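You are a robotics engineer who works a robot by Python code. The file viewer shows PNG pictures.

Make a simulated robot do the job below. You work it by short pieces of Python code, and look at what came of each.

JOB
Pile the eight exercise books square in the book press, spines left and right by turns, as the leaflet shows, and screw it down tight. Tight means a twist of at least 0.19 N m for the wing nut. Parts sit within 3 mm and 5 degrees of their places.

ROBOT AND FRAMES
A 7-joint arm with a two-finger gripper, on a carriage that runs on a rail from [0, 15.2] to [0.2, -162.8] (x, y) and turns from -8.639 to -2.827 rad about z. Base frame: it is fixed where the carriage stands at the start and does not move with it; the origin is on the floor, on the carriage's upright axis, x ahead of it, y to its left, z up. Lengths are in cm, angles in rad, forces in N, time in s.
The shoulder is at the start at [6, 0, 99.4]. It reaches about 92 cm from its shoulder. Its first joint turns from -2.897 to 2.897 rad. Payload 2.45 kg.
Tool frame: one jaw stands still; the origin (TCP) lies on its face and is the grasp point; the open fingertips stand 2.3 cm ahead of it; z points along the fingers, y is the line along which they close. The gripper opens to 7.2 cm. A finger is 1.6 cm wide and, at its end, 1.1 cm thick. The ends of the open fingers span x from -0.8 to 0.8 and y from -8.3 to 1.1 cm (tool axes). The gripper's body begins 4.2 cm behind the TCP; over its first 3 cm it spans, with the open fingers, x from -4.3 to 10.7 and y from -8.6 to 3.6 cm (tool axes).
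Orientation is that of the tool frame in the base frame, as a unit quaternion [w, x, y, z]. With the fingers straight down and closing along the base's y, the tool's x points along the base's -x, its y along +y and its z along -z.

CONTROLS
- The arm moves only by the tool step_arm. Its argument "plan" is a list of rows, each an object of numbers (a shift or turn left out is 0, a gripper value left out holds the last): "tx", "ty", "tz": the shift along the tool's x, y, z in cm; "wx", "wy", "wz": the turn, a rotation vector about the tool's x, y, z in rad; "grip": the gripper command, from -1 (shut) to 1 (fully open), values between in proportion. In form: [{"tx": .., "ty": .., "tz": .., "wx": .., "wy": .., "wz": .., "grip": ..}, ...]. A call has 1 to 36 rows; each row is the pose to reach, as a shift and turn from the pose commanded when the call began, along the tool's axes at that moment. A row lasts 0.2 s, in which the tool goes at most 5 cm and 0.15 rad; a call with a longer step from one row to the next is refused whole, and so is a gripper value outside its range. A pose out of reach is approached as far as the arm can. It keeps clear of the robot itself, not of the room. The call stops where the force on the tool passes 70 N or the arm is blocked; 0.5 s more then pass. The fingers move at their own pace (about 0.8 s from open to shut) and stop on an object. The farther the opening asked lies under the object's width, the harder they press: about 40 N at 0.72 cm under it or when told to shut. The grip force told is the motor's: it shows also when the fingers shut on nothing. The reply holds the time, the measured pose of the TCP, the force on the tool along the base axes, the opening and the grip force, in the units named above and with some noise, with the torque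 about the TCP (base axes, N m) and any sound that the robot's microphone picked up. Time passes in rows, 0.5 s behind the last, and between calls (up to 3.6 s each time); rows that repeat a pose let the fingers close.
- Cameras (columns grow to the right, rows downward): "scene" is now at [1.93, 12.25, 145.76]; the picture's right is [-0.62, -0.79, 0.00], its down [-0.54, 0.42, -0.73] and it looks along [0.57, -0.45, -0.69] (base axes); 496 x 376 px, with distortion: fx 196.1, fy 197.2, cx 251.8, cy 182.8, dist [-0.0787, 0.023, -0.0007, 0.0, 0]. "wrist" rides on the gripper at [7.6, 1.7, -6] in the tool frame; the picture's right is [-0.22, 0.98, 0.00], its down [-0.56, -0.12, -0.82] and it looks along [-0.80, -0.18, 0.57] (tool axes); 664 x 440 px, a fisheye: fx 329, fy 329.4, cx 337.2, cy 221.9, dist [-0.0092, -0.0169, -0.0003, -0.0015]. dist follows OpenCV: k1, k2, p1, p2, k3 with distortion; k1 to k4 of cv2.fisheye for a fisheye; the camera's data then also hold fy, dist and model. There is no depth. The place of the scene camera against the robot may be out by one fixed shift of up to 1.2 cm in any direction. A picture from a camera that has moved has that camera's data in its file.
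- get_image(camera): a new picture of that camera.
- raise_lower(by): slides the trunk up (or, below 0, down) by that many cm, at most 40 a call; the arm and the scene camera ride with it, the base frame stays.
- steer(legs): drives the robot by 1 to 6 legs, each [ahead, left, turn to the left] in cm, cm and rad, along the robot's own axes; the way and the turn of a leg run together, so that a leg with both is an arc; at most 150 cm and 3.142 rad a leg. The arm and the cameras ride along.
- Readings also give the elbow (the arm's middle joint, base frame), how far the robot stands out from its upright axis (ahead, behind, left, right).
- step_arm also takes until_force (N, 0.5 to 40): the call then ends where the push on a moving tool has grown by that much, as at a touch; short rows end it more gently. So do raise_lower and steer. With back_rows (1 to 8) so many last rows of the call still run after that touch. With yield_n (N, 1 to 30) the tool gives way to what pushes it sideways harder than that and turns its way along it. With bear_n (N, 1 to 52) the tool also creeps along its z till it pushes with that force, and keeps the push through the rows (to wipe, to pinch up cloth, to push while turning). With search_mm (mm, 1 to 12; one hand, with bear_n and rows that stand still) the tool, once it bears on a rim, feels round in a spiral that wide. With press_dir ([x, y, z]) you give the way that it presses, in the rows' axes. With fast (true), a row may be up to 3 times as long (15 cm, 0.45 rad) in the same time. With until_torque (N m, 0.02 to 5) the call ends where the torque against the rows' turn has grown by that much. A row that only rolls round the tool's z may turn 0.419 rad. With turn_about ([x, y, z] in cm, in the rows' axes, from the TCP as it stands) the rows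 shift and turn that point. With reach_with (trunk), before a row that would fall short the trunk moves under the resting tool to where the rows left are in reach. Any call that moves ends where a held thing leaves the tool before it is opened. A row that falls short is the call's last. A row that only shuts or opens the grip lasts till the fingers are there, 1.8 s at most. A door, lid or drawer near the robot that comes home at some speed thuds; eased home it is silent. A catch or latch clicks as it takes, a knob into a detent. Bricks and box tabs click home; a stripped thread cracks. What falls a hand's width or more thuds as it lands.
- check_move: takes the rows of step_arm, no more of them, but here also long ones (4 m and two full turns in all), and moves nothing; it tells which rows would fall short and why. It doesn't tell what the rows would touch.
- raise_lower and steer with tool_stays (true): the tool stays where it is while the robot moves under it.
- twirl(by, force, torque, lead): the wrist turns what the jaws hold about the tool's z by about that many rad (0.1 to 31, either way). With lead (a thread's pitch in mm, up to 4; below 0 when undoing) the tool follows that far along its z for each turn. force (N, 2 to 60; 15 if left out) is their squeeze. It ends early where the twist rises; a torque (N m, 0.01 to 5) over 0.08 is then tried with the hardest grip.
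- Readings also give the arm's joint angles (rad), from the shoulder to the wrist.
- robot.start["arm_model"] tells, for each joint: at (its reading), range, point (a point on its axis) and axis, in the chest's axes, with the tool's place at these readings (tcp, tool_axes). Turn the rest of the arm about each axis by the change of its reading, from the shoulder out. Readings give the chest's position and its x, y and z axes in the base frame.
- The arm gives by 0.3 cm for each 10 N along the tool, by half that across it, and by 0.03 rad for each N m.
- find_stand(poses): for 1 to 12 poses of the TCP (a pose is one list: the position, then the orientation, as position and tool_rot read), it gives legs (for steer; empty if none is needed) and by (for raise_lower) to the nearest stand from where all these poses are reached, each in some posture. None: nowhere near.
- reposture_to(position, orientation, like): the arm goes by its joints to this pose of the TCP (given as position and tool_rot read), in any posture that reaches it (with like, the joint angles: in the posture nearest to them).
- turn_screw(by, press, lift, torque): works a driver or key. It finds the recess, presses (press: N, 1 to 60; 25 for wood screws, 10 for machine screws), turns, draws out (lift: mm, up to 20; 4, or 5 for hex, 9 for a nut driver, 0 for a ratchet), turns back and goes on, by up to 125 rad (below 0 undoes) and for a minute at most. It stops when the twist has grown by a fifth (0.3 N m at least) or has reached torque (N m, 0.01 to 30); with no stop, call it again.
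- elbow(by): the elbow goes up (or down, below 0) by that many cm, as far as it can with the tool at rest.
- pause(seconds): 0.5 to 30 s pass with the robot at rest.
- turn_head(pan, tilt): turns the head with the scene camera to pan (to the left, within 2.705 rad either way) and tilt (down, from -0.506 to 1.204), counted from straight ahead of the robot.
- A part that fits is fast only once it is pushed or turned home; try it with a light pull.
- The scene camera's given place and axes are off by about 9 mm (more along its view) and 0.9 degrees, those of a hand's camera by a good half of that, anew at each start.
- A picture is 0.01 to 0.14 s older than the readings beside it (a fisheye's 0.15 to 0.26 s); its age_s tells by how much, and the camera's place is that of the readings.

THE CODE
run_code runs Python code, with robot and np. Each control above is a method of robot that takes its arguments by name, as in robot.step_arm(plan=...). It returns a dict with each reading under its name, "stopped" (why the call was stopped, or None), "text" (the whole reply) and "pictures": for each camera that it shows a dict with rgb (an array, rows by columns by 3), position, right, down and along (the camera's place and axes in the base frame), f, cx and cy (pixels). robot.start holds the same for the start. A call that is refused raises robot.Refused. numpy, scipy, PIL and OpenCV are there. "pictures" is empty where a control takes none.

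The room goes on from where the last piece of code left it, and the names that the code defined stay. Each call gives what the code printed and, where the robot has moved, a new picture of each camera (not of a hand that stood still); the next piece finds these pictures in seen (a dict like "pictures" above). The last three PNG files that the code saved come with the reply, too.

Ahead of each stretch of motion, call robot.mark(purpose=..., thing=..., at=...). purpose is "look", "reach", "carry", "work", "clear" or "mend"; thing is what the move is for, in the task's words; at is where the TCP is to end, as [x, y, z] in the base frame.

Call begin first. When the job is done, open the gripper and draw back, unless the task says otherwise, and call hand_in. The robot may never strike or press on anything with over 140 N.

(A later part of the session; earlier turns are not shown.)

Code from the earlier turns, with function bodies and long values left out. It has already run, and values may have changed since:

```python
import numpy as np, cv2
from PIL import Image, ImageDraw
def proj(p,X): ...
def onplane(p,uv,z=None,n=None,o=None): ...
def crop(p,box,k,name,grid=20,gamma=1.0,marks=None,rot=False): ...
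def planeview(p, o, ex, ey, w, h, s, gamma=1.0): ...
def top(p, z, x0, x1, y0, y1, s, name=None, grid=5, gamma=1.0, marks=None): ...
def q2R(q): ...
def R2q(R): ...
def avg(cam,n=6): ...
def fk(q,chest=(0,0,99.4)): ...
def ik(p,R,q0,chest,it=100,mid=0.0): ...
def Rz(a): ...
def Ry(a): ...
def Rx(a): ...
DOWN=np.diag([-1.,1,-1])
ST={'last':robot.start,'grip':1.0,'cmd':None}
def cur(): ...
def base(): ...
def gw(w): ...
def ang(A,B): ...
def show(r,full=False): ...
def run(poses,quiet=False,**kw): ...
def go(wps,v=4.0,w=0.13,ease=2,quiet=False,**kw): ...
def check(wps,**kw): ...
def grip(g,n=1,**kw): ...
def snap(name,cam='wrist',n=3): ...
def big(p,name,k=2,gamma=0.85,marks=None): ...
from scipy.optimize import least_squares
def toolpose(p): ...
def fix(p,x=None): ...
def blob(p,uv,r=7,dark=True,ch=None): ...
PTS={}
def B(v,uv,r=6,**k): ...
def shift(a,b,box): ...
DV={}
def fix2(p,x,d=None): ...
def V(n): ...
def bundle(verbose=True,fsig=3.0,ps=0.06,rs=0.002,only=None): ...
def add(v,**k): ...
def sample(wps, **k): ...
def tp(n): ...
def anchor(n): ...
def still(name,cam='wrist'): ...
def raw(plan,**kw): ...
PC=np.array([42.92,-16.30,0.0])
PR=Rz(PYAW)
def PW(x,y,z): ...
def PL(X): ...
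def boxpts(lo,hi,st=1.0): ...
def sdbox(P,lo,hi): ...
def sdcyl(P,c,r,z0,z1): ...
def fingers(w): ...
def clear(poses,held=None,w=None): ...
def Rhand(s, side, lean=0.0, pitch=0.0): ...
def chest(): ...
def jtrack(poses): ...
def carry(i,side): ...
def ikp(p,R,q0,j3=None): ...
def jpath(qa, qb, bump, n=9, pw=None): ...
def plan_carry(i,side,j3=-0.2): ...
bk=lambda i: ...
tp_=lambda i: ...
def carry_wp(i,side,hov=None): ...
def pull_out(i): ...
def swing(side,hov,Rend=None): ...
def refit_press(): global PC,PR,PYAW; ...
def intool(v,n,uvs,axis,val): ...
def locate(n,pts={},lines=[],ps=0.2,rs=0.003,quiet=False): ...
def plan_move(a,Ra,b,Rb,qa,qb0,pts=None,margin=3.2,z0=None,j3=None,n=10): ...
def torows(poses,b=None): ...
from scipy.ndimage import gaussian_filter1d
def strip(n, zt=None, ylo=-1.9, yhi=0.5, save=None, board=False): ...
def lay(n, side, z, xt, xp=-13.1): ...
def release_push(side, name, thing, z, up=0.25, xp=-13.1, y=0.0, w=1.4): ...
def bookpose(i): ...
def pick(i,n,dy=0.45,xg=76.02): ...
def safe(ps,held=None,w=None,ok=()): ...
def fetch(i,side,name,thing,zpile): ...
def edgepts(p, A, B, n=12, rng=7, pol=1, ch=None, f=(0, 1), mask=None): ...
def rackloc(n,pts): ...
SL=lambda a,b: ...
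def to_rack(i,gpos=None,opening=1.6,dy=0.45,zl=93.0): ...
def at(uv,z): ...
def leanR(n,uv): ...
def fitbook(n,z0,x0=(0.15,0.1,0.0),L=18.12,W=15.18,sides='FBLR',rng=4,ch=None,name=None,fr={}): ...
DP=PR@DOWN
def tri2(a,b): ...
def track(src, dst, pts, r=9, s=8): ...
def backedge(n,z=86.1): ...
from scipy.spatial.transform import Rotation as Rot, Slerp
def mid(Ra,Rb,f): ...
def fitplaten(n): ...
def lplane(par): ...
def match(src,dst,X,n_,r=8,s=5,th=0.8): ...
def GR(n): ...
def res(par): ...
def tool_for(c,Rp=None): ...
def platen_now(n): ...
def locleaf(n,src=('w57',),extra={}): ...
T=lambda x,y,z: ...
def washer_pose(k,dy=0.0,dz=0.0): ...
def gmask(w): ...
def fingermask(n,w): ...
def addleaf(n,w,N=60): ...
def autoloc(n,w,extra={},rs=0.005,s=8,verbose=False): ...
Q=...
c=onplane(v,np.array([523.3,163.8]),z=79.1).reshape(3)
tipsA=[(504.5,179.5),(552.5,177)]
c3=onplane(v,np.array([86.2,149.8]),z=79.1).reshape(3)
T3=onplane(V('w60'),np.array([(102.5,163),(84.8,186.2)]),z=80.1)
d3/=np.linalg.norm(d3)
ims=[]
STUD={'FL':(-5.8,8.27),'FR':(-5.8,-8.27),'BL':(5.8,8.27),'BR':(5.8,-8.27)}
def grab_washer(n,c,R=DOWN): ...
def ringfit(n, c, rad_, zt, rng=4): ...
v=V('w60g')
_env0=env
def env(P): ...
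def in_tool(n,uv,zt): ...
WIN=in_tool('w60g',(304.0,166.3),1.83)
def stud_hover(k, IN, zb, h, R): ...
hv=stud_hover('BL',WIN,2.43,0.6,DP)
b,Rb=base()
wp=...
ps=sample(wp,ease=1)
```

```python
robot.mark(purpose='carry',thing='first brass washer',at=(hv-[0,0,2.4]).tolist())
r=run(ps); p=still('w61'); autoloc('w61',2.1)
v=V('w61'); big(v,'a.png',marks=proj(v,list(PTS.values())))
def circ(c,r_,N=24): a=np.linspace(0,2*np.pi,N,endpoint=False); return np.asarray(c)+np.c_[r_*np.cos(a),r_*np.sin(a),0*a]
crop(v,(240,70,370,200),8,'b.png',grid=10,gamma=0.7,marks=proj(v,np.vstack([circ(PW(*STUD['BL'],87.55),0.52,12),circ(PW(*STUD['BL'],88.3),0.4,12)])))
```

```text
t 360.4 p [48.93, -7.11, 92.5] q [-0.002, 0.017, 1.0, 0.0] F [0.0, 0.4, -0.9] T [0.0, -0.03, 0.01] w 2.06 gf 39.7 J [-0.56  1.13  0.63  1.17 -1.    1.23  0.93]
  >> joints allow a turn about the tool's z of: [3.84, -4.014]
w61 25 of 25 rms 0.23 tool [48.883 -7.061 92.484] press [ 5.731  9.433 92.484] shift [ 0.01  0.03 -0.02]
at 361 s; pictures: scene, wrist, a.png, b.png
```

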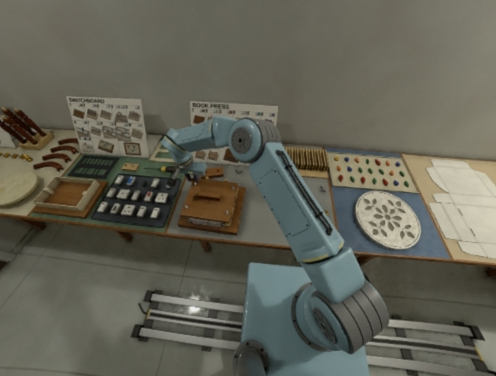

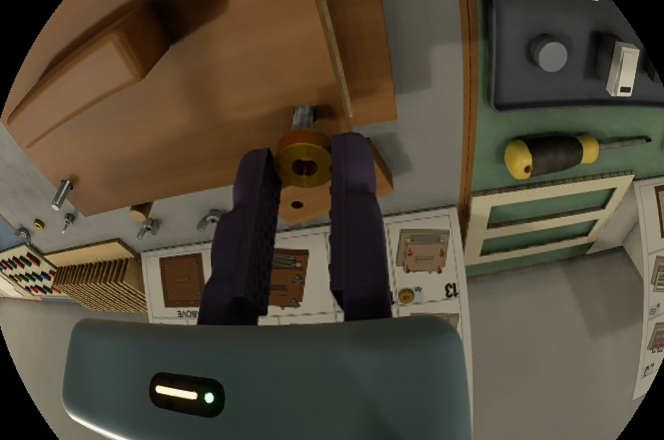

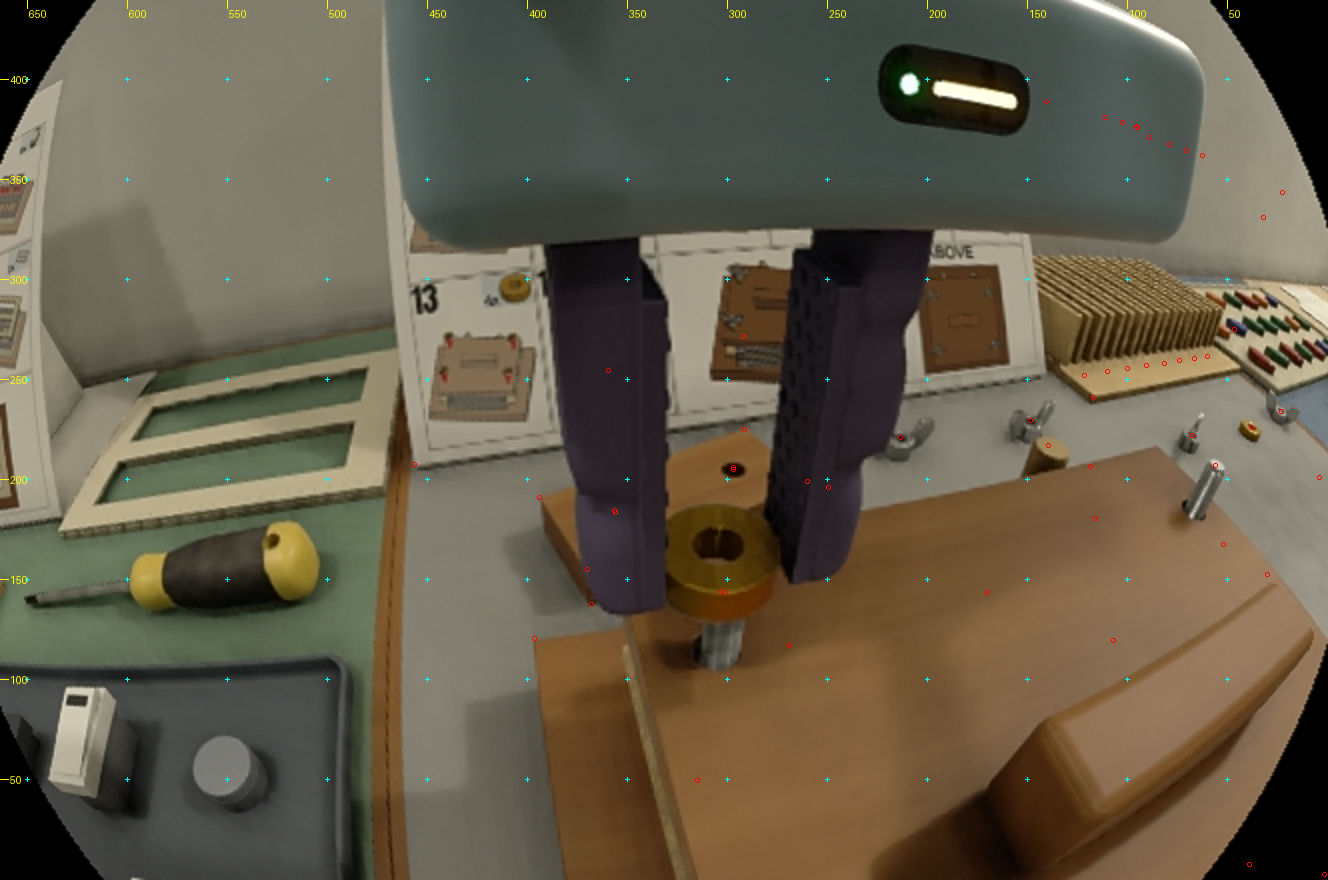

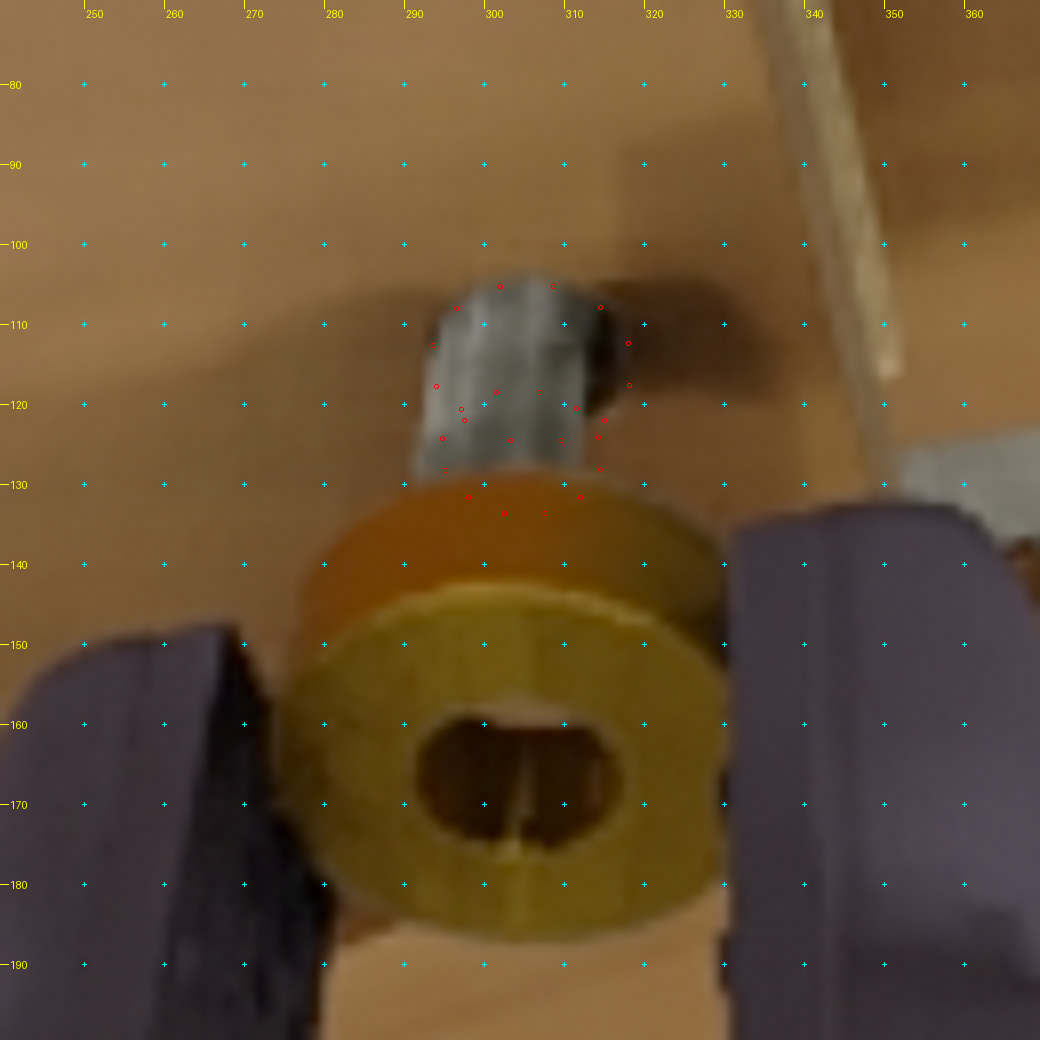

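```python
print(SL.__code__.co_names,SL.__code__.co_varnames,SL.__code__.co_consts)
import dis
c=[x for x in locate.__code__.co_consts if hasattr(x,'co_code')][0]; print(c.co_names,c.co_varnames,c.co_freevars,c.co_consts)
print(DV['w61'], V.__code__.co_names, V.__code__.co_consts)
dis.dis(SL)
v=V('w61'); crop(v,(40,165,170,240),9,'a.png',grid=10,gamma=0.8,marks=proj(v,list(PTS.values())))
crop(v,(270,95,410,230),8,'b.png',grid=10,gamma=0.8,marks=proj(v,list(PTS.values())))
```

```text
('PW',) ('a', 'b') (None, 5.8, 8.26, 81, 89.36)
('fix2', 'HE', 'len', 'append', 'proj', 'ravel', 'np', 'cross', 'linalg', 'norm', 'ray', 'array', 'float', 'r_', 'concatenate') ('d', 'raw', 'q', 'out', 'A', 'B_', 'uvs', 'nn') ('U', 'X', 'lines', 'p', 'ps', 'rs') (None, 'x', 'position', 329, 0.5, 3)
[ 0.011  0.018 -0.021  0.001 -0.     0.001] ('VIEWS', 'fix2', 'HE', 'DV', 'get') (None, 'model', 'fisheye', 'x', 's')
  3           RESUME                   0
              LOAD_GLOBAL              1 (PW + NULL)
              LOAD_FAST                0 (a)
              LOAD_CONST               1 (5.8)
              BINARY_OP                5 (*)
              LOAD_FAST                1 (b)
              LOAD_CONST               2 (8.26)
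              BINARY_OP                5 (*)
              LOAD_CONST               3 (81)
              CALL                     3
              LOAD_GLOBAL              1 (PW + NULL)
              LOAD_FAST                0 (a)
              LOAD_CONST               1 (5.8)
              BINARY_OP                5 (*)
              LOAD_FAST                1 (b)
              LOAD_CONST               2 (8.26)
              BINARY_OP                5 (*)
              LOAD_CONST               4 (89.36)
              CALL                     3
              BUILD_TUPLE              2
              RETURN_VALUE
at 361 s; pictures: a.png, b.png
```

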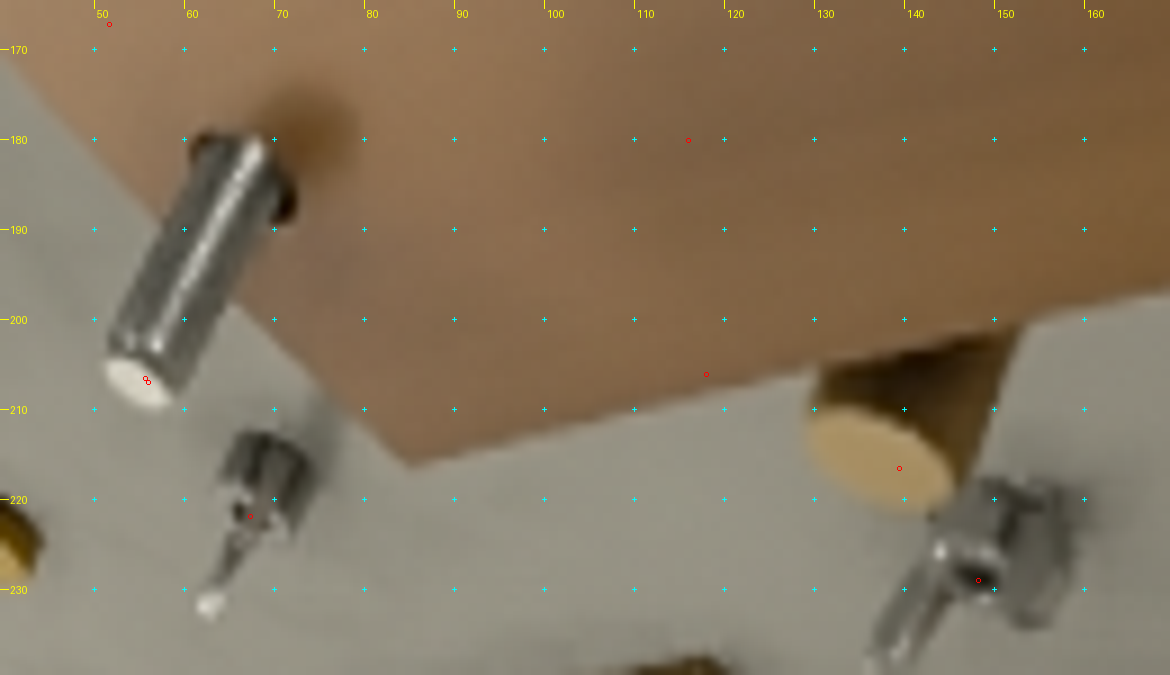

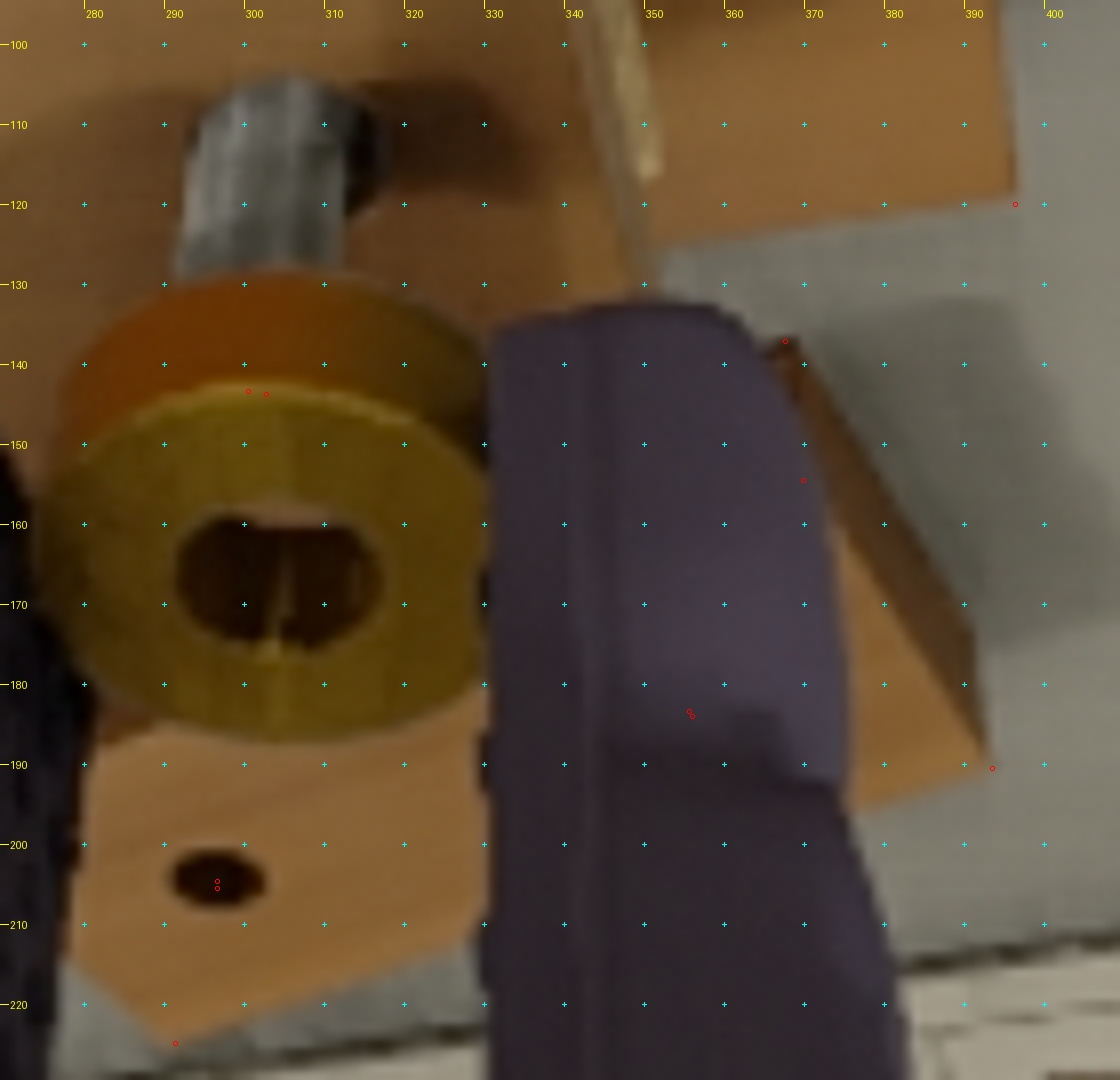

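```python
from scipy.ndimage import map_coordinates
def studline(n,k,zs=(87.9,88.1,88.3),show=False):
    # lateral place of the stud's axis from its grey outline against the brown platen
    v=V(n); c=PW(*STUD[k],0); d=c-v['position']; d[2]=0; d/=np.linalg.norm(d); lat=np.array([-d[1],d[0],0])
    rgb=np.asarray(v['rgb'],np.float32); ch=(rgb[...,2]+3)/(rgb[...,0]+3); out=[]
    s_=np.linspace(-0.8,0.8,161); prof=[]
    for z_ in np.linspace(min(zs),max(zs),9):
        uv=proj(v,c+[0,0,z_]+s_[:,None]*lat); prof.append(map_coordinates(ch,[uv[:,1],uv[:,0]],order=1))
    pr=gaussian_filter1d(np.mean(prof,0),1.5); g=np.gradient(pr)
    sc=[(g[i]-g[i+w],i,w) for w in range(74,87) for i in range(5,160-w-5)]; _,i,w=max(sc)
    off=s_[i]+w*0.005; print('stud',k,'lateral %.3f width %.2f'%(off,w*0.01)); return c+off*lat
S=studline('w61','BL',(88.0,88.35)); print(PL(S))
for uv in [(301.9,126),(302.7,116)]: print(PL(onplane(V('w61'),np.array(uv),n=PR[:,0],o=PW(5.8,0,0)).reshape(3)))
t,R=tp('w61'); Wc=t+R@[WIN[0],WIN[1],2.43]; print('washer',PL(Wc),Rot.from_matrix(DP.T@R).as_rotvec()*1000)
v=V('w61')
for z_ in (87.45,87.55,87.65): print(z_,PL(onplane(v,np.array([85,216.3]),z=z_).reshape(3)).round(2),PL(onplane(v,np.array([66.3,184.2]),z=z_).reshape(3)).round(2),PL(onplane(v,np.array([305.3,114]),z=z_).reshape(3)).round(2))
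print('peg R',PL(onplane(v,np.array([137.3,215.5]),z=87.8).reshape(3)).round(2))
```

```text
stud BL lateral -0.105 width 0.81
[5.763 8.172 0.   ]
[ 5.8    8.15  88.249]
[ 5.8    8.132 87.569]
washer [ 5.721  8.425 90.055] [ 0.896  6.062 -2.913]
87.45 [ 9.16 -9.96 87.45] [ 5.81 -8.49 87.45] [ 5.81  8.23 87.45]
87.55 [ 9.06 -9.77 87.55] [ 5.74 -8.32 87.55] [ 5.74  8.26 87.55]
87.65 [ 8.96 -9.59 87.65] [ 5.67 -8.14 87.65] [ 5.67  8.29 87.65]
peg R [ 9.86 -4.31 87.8 ]
at 361 s; pictures: none, as the robot has not moved
```

```python
def rel(n,k,IN,zb,zs):
    S=studline(n,k,zs); t,R=tp(n); Wc=t+R@[IN[0],IN[1],zb]; d=S-Wc; d[2]=0
    print('needed shift (press axes)',(PR.T@d).round(3),'height over stud top %.2f'%(Wc[2]-89.36),'tilt mrad',(Rot.from_matrix(DP.T@R).as_rotvec()*1000).round(1)); return d,Wc[2]-89.36
d,h=rel('w61','BL',WIN,2.43,(88.0,88.35))
b,Rb=base(); e=b+d+[0,0,0.25-h]
r=run([(b+0.7*(e-b),Rb,None),(e,Rb,None)]); p=still('w62'); autoloc('w62',2.1,extra={})
d,h=rel('w62','BL',WIN,2.43,(87.85,88.1))
v=V('w62'); crop(v,(240,70,370,200),8,'b.png',grid=10,gamma=0.7,marks=proj(v,np.vstack([circ(PW(*STUD['BL'],87.55),0.52,12)])))
```

```text
stud BL lateral -0.105 width 0.81
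needed shift (press axes) [ 0.043 -0.253  0.   ] height over stud top 0.69 tilt mrad [ 0.9  6.1 -2.9]
t 361.4 p [48.87, -7.28, 92.04] q [-0.002, 0.017, 1.0, 0.0] F [0.3, 0.0, 0.8] T [-0.02, 0.01, 0.0] w 2.06 gf 39.6 J [-0.55  1.13  0.63  1.18 -1.    1.22  0.94]
  >> joints allow a turn about the tool's z of: [3.84, -4.014]
w62 27 of 27 rms 0.22 tool [48.952 -7.264 92.093] press [ 5.808  9.233 92.093] shift [-0.02  0.02 -0.02]
stud BL lateral -0.060 width 0.84
needed shift (press axes) [-0.014 -0.009  0.   ] height over stud top 0.30 tilt mrad [ 1.7  6.8 -1.4]
at 362 s; pictures: scene, wrist, b.png
```

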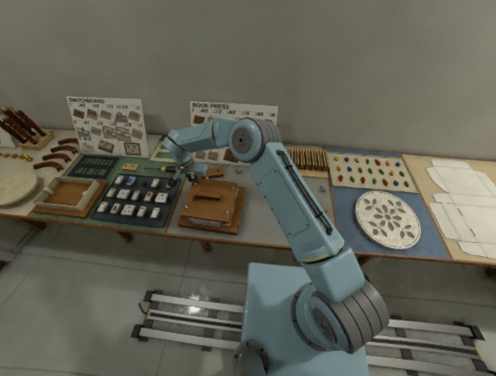

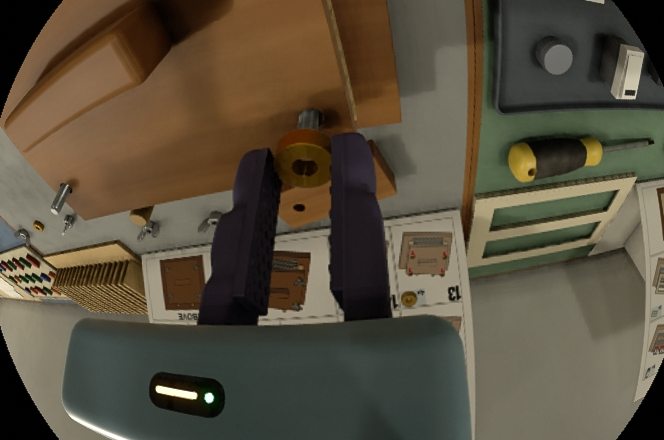

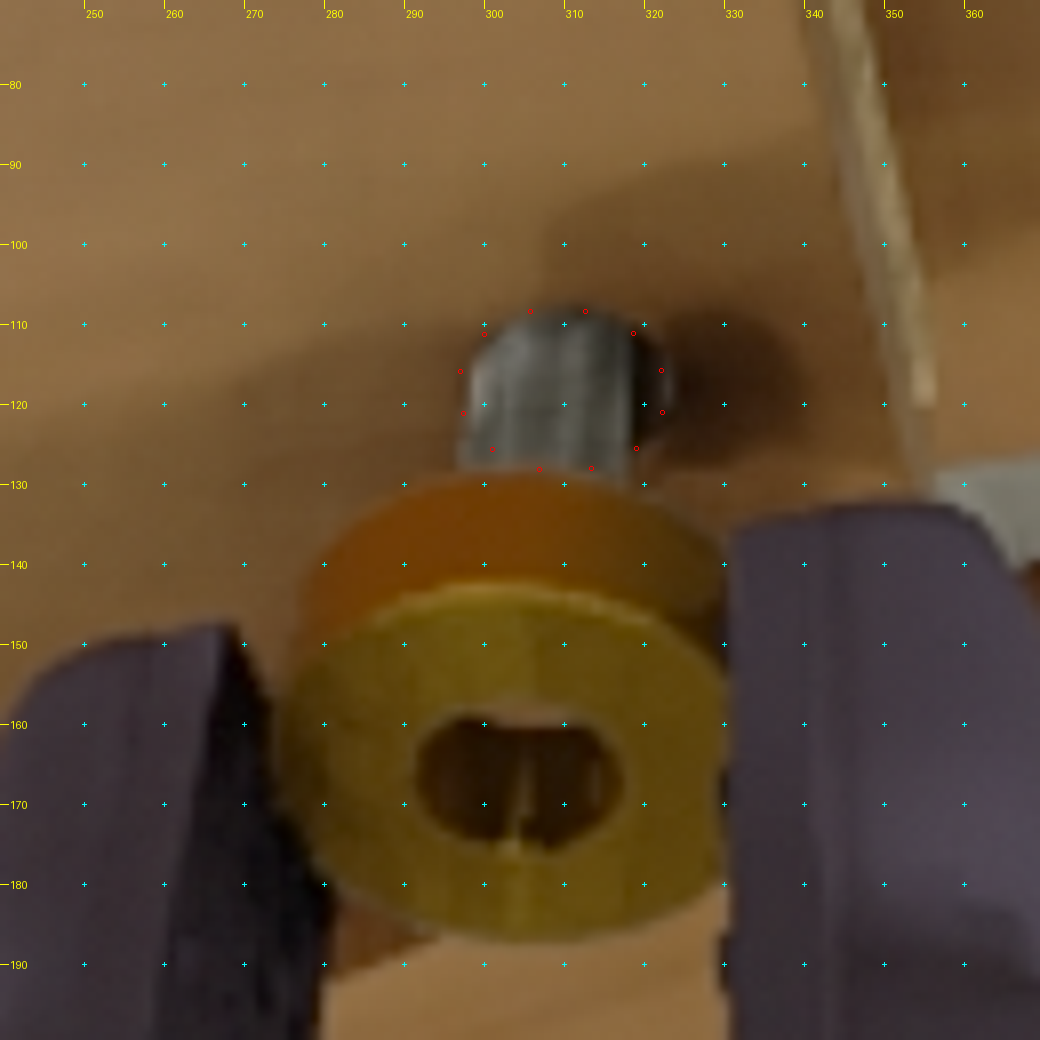

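```python
b,Rb=base()
r=go([(b+[0,0,-0.7],Rb,None,0.25),(b+[0,0,-(h+1.81)],Rb,None,0.45)],ease=1,until_force=6)
p=still('w63'); print(ST['last']['wrist_force']); autoloc('w63',2.1)
v=V('w63'); crop(v,(240,70,370,220),7,'b.png',grid=10,gamma=0.7)
```

```text
t 363.5 p [48.89, -7.4, 90.17] q [-0.002, 0.017, 1.0, 0.0] F [-0.1, 0.1, 5.1] T [-0.1, 0.01, -0.01] w 2.06 gf 39.6 J [-0.55  1.16  0.62  1.18 -1.    1.18  0.96]
  >> joints allow a turn about the tool's z of: [3.84, -4.014]
[-0.6, 0.4, 4.6]
w63 22 of 22 rms 0.22 tool [48.977 -7.376 90.148] press [ 5.837  9.122 90.148] shift [-0.05  0.11  0.  ]
at 364 s; pictures: scene, wrist, b.png
```

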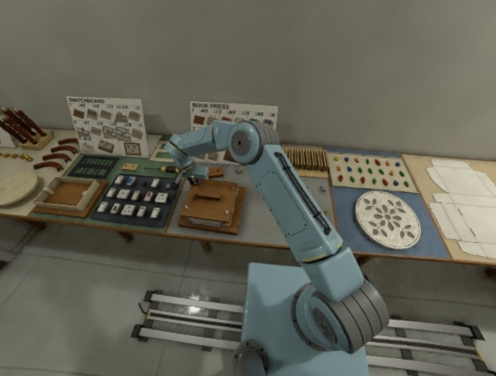

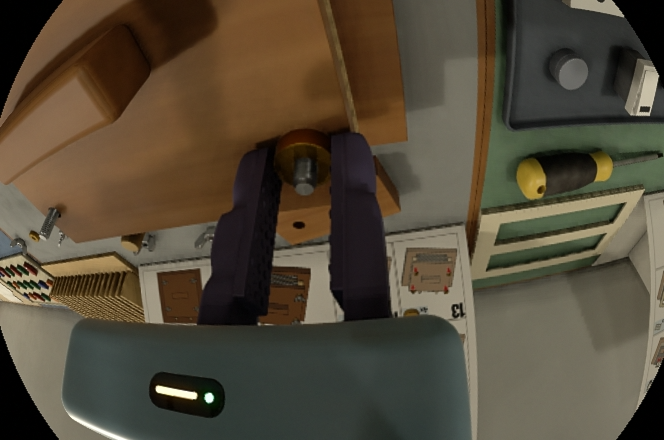

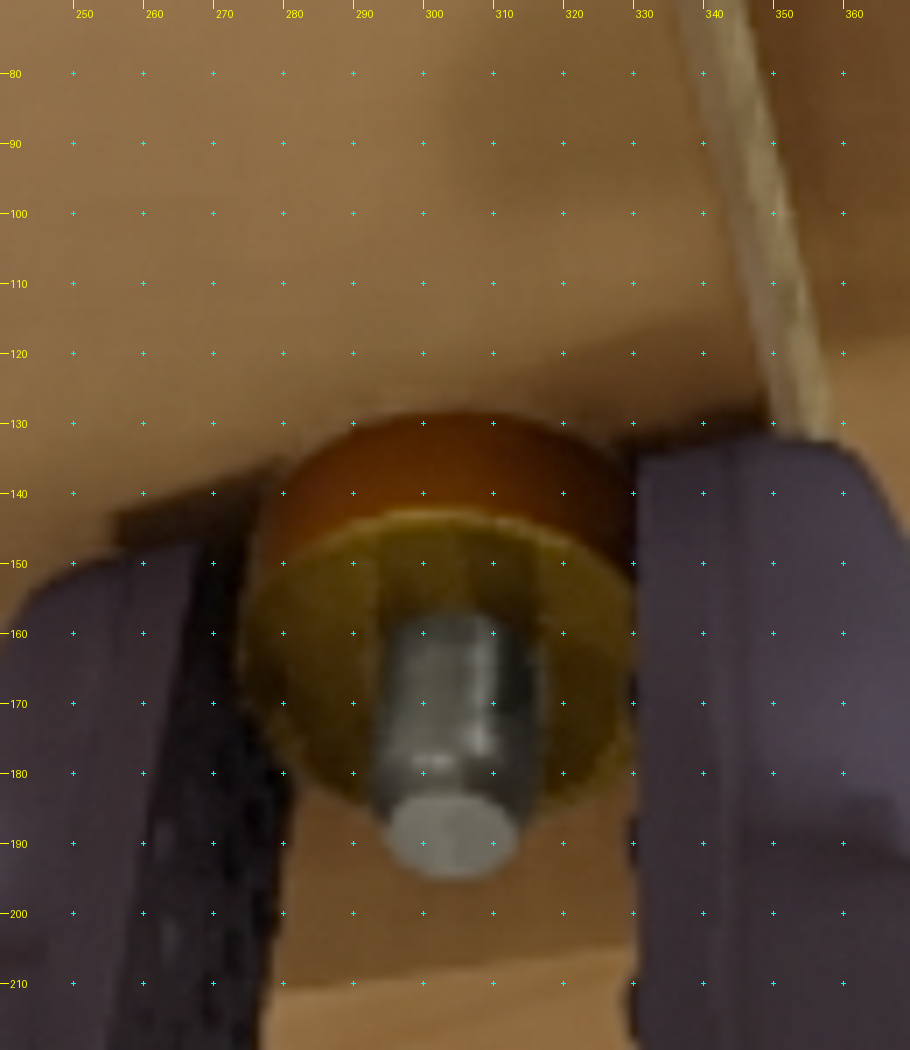

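```python
t,R=tp('w63'); v=V('w63')
X=onplane(v,np.array([303.8,188.8]),n=R[:,0],o=t+R@[WIN[0],0,0]).reshape(3); print('stud top in tool',R.T@(X-t),PL(X))
def leave_to(target,Rt,thing_now,thing_next,at,w=3.2,zup=93.3,back=0.35,name=None,via=None):
    b,Rb=base(); yv=Rb[:,1]
    robot.mark(purpose='clear',thing=thing_now,at=[b[0],b[1],zup])
    r=run([(b+[0,0,0.08],Rb,gw(w))],quiet=True); b,Rb=base()
    r=None
    L=PL(target); Lb=PL(b)
    f=np.clip((-15.0-Lb[1])/(L[1]-Lb[1]),0.15,0.8) if via is None else None
    m=b+(target-b)*f if via is None else np.array(via,float); m[2]=zup+0.7
    wp=[(b+back*yv+[0,0,0.6],Rb,None,0.6),(np.r_[(b+back*yv)[:2],zup+0.5],Rb,None,2.0),(m,mid(Rb,Rt,0.6),None,4.3),(target+[0,0,2.0],Rt,None,4.0),(target,Rt,None,1.5)]
    ps=sample(wp,w=0.145,ease=1)
    k0=[i for i,q in enumerate(ps) if q[0][2]>zup-0.5][0]
    safe(ps[max(k0-2,0):],None,w)
    rr=robot.check_move(plan=torows(ps[:36])); assert 'every row' in rr['text'],rr['text']
    robot.mark(purpose='reach',thing=thing_next,at=list(map(float,at)))
    r=run(ps); return still(name)
def find_washer(n,k):
    v=V(n); uv=proj(v,PTS[k][None])[0]; u=B(n,tuple(uv),r=15); u=B(n,u,r=14)
    c=onplane(v,np.array(u,float),z=78.72).reshape(3); print(k,'seen at',c.round(2),'model',PTS[k].round(2))
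    crop(v,(int(uv[0])-50,max(int(uv[1])-50,0),int(uv[0])+50,int(uv[1])+50),7,'a.png',grid=10,marks=proj(v,circ(c,1.1))); return c
p=leave_to(washer_pose('w2',0.5,4.0),DOWN,'first brass washer','second brass washer',washer_pose('w2'),name='w64')
c=find_washer('w64','w2')
```

```text
stud top in tool [-0.001 -0.949  0.802] [ 5.834  8.17  89.348]
18 rows; clearances {('fing', 'stud'): (1.66, 2)}
t 369.1 p [58.19, -56.4, 84.55] q [-0.001, -0.003, 1.0, 0.002] F [0.3, 0.9, 0.2] T [0.0, 0.0, -0.03] w 3.14 gf 0.0 J [ 0.38  1.02  0.55  1.77 -1.06  0.71  0.52]
  >> joints allow a turn about the tool's z of: [4.363, -3.665]
w2 seen at [ 58.24 -58.03  78.72] model [ 58.39 -58.11  78.72]
at 370 s; pictures: scene, wrist, a.png
```

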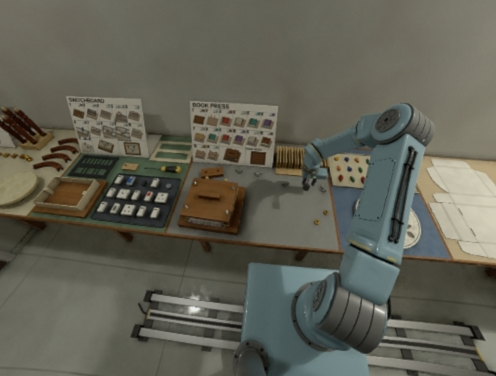

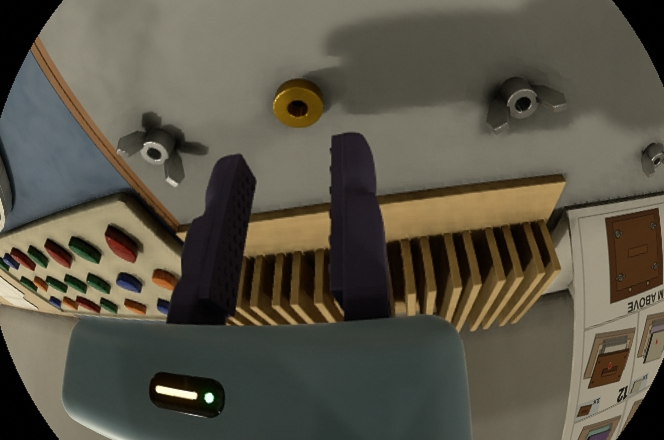

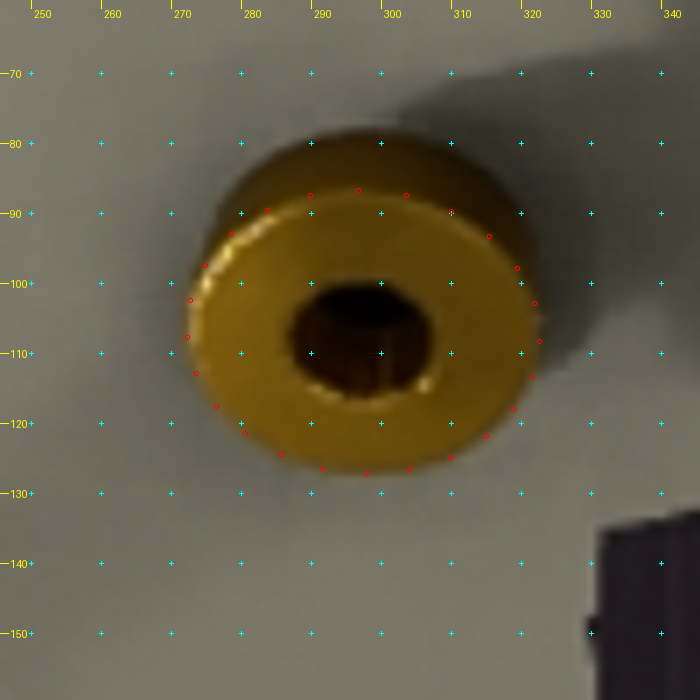

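```python
def washer_in(n,zt=None):
    t,R=tp(n); zt=(t[2]-0.04-78.72) if zt is None else zt
    u=B(n,(304,166),r=17); u=B(n,u,r=17); IN=in_tool(n,u,zt); print('washer in hand',IN.round(3),u); return IN
def carry_to(k,IN,zb,thing,name,w,R=None,h=0.6,zup=93.8):
    R=DP if R is None else R
    hv=stud_hover(k,IN,zb,h,R); b,Rb=base(); Lb=PL(b); L=PL(hv)
    f=np.clip((-15.5-Lb[1])/(L[1]-Lb[1]),0.3,0.8) if Lb[1]<-20 else 0.4
    m=b+(hv-b)*f; m[2]=zup-0.8
    dirn=(hv-m); dirn[2]=0; dn=np.linalg.norm(dirn); m2=hv-dirn/dn*min(2.0,dn*0.4); m2[2]=max(zup-0.2,hv[2]+0.8)
    wp=[(b+[0,0,2.5],Rb,None,1.5),(m,mid(Rb,R,0.7),None,4.3),(m2,R,None,4.0),(hv+[0,0,0.4],R,None,1.2),(hv,R,None,0.5)]
    ps=sample(wp,w=0.145,ease=1); safe(ps[1:-4],None,w)
    rr=robot.check_move(plan=torows(ps[:36])); assert 'every row' in rr['text'],rr['text']
    robot.mark(purpose='carry',thing=thing,at=(hv-[0,0,2.4]).tolist())
    r=run(ps); p=still(name); autoloc(name,w); return r
r=grab_washer('w64',c); WIN=washer_in('w64g'); assert 1.9<r['gripper_width']<2.3
r=carry_to('BR',WIN,WIN[2]+0.6,'second brass washer','w65',2.1)
d,h=rel('w65','BR',WIN,WIN[2]+0.6,(88.0,88.35))
v=V('w65'); big(v,'a.png',marks=proj(v,list(PTS.values())))
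crop(v,(240,70,370,200),8,'b.png',grid=10,gamma=0.7,marks=proj(v,np.vstack([circ(PW(*STUD['BR'],87.55),0.52,12),circ(PW(*STUD['BR'],88.3),0.4,12)])))
```

```text
t 372.1 p [58.34, -56.91, 80.62] q [0.0, 0.003, 1.0, 0.0] F [0.1, 0.3, 0.0] T [0.0, 0.04, -0.03] w 1.89 gf 40.0 J [ 0.35  1.09  0.49  1.74 -1.08  0.65  0.56]
  >> mean force: [-0.12, -0.09, 0.2]
  >> joints allow a turn about the tool's z of: [4.363, -3.665]
washer in hand [ 0.267 -0.912  1.946] (np.float64(304.67), np.float64(158.09))
Traceback (most recent call last):
  File "code122", line 15, in <module>
    r=grab_washer('w64',c); WIN=washer_in('w64g'); assert 1.9<r['gripper_width']<2.3
                                                          ^^^^^^^^^^^^^^^^^^^^^^^^^^
AssertionError
at 373 s; pictures: scene, wrist
```

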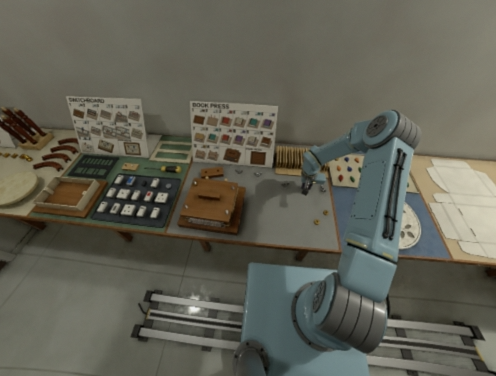

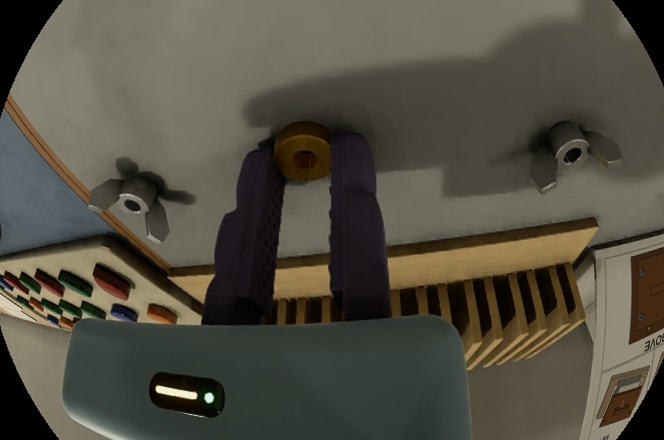

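```python
v=V('w64g'); crop(v,(230,100,370,220),7,'a.png',grid=10,gamma=0.6)
crop(V('w60g'),(230,100,370,220),7,'b.png',grid=10,gamma=0.6)
print(tp('w64g')[0],tp('w64')[0])
for n in ('w64','w64g'):
    v=V(n); 
    for k in ('n3','n4'):
        uv=proj(v,PTS[k][None])[0]; u=B(n,tuple(uv),r=10); print(n,k,uv.round(1),u,onplane(v,np.array(u),z=79.1).round(2))
```

```text
[ 58.497 -56.929  80.706] [ 58.075 -56.44   84.463]
w64 n3 [520.8 106.1] (np.float64(522.41), np.float64(103.41)) [ 59.19 -47.87  79.1 ]
w64 n4 [152.3 156.2] (np.float64(153.63), np.float64(153.22)) [ 58.42 -65.99  79.1 ]
w64g n3 [569.8 155.6] (np.float64(572.31), np.float64(154.69)) [ 59.28 -47.83  79.1 ]
w64g n4 [130.8 206.7] (np.float64(132.03), np.float64(205.17)) [ 58.47 -65.99  79.1 ]
at 373 s; pictures: a.png, b.png
```

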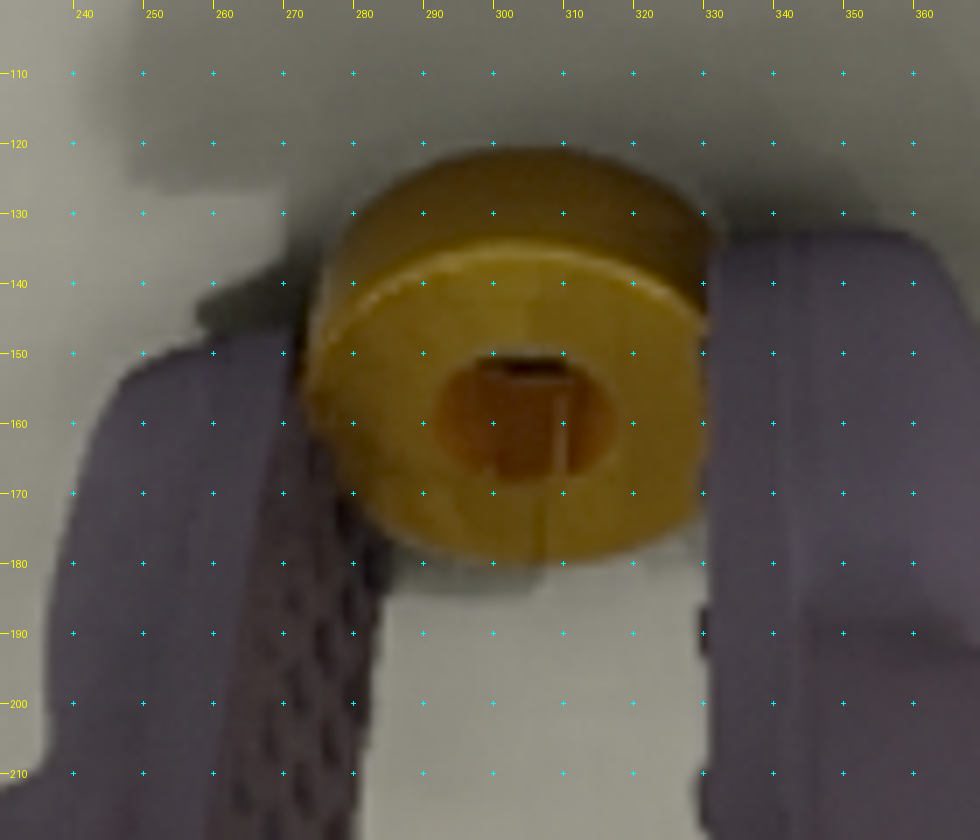

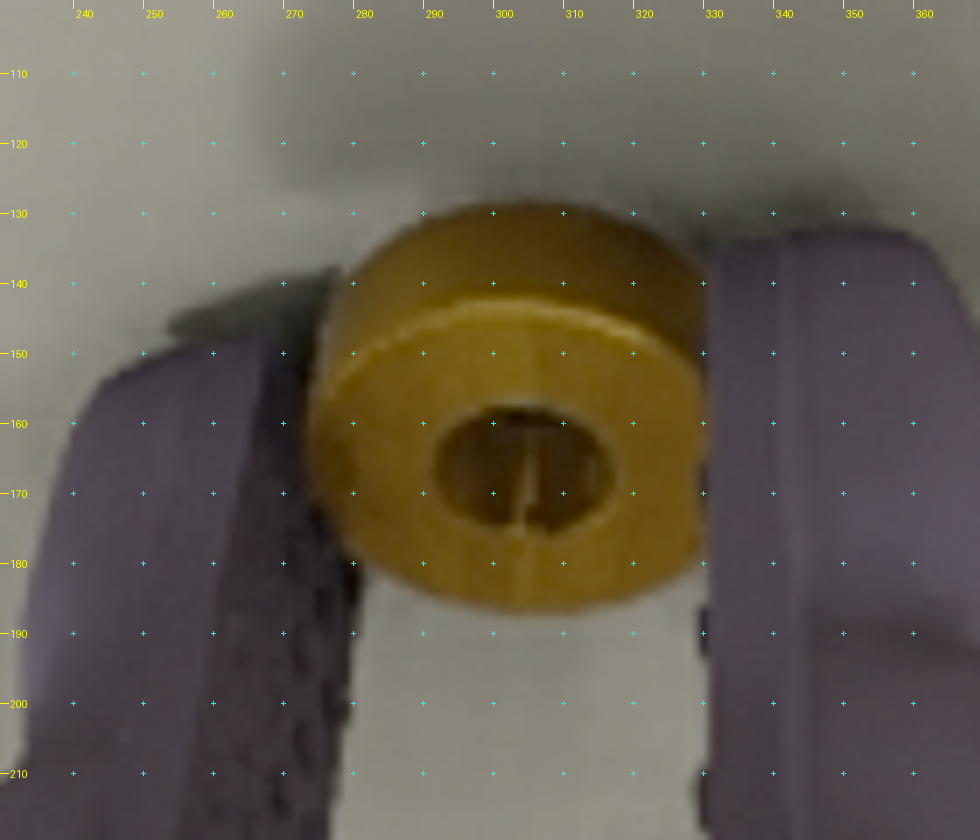

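```python
WIN=in_tool('w64g',(304.6,159.2),2.0); print(WIN)
r=carry_to('BR',WIN,WIN[2]+0.6,'second brass washer','w65',2.0)
d,h=rel('w65','BR',WIN,WIN[2]+0.6,(87.9,88.2))
v=V('w65'); big(v,'a.png',marks=proj(v,list(PTS.values())))
crop(v,(240,70,370,200),8,'b.png',grid=10,gamma=0.7,marks=proj(v,np.vstack([circ(PW(*STUD['BR'],87.55),0.52,12),circ(PW(*STUD['BR'],88.3),0.4,12)])))
```

```text
[ 0.166 -0.947  2.   ]
9 rows; clearances {}
t 375.7 p [48.85, -23.77, 92.56] q [0.003, 0.017, 1.0, -0.002] F [0.2, 0.1, -0.1] T [0.0, 0.0, 0.02] w 1.89 gf 39.7 J [-0.24  0.9   0.62  1.72 -0.97  0.89  1.04]
  >> joints allow a turn about the tool's z of: [4.363, -4.189]
w65 98 of 98 rms 0.30 tool [ 48.907 -23.831  92.469] press [ 6.358 -7.325 92.469] shift [ 0.04  0.05 -0.06]
stud BR lateral -0.015 width 0.85
needed shift (press axes) [-0.4    0.009  0.   ] height over stud top 0.52 tilt mrad [ 8.3 -1.4  1. ]
at 376 s; pictures: scene, wrist, a.png, b.png
```

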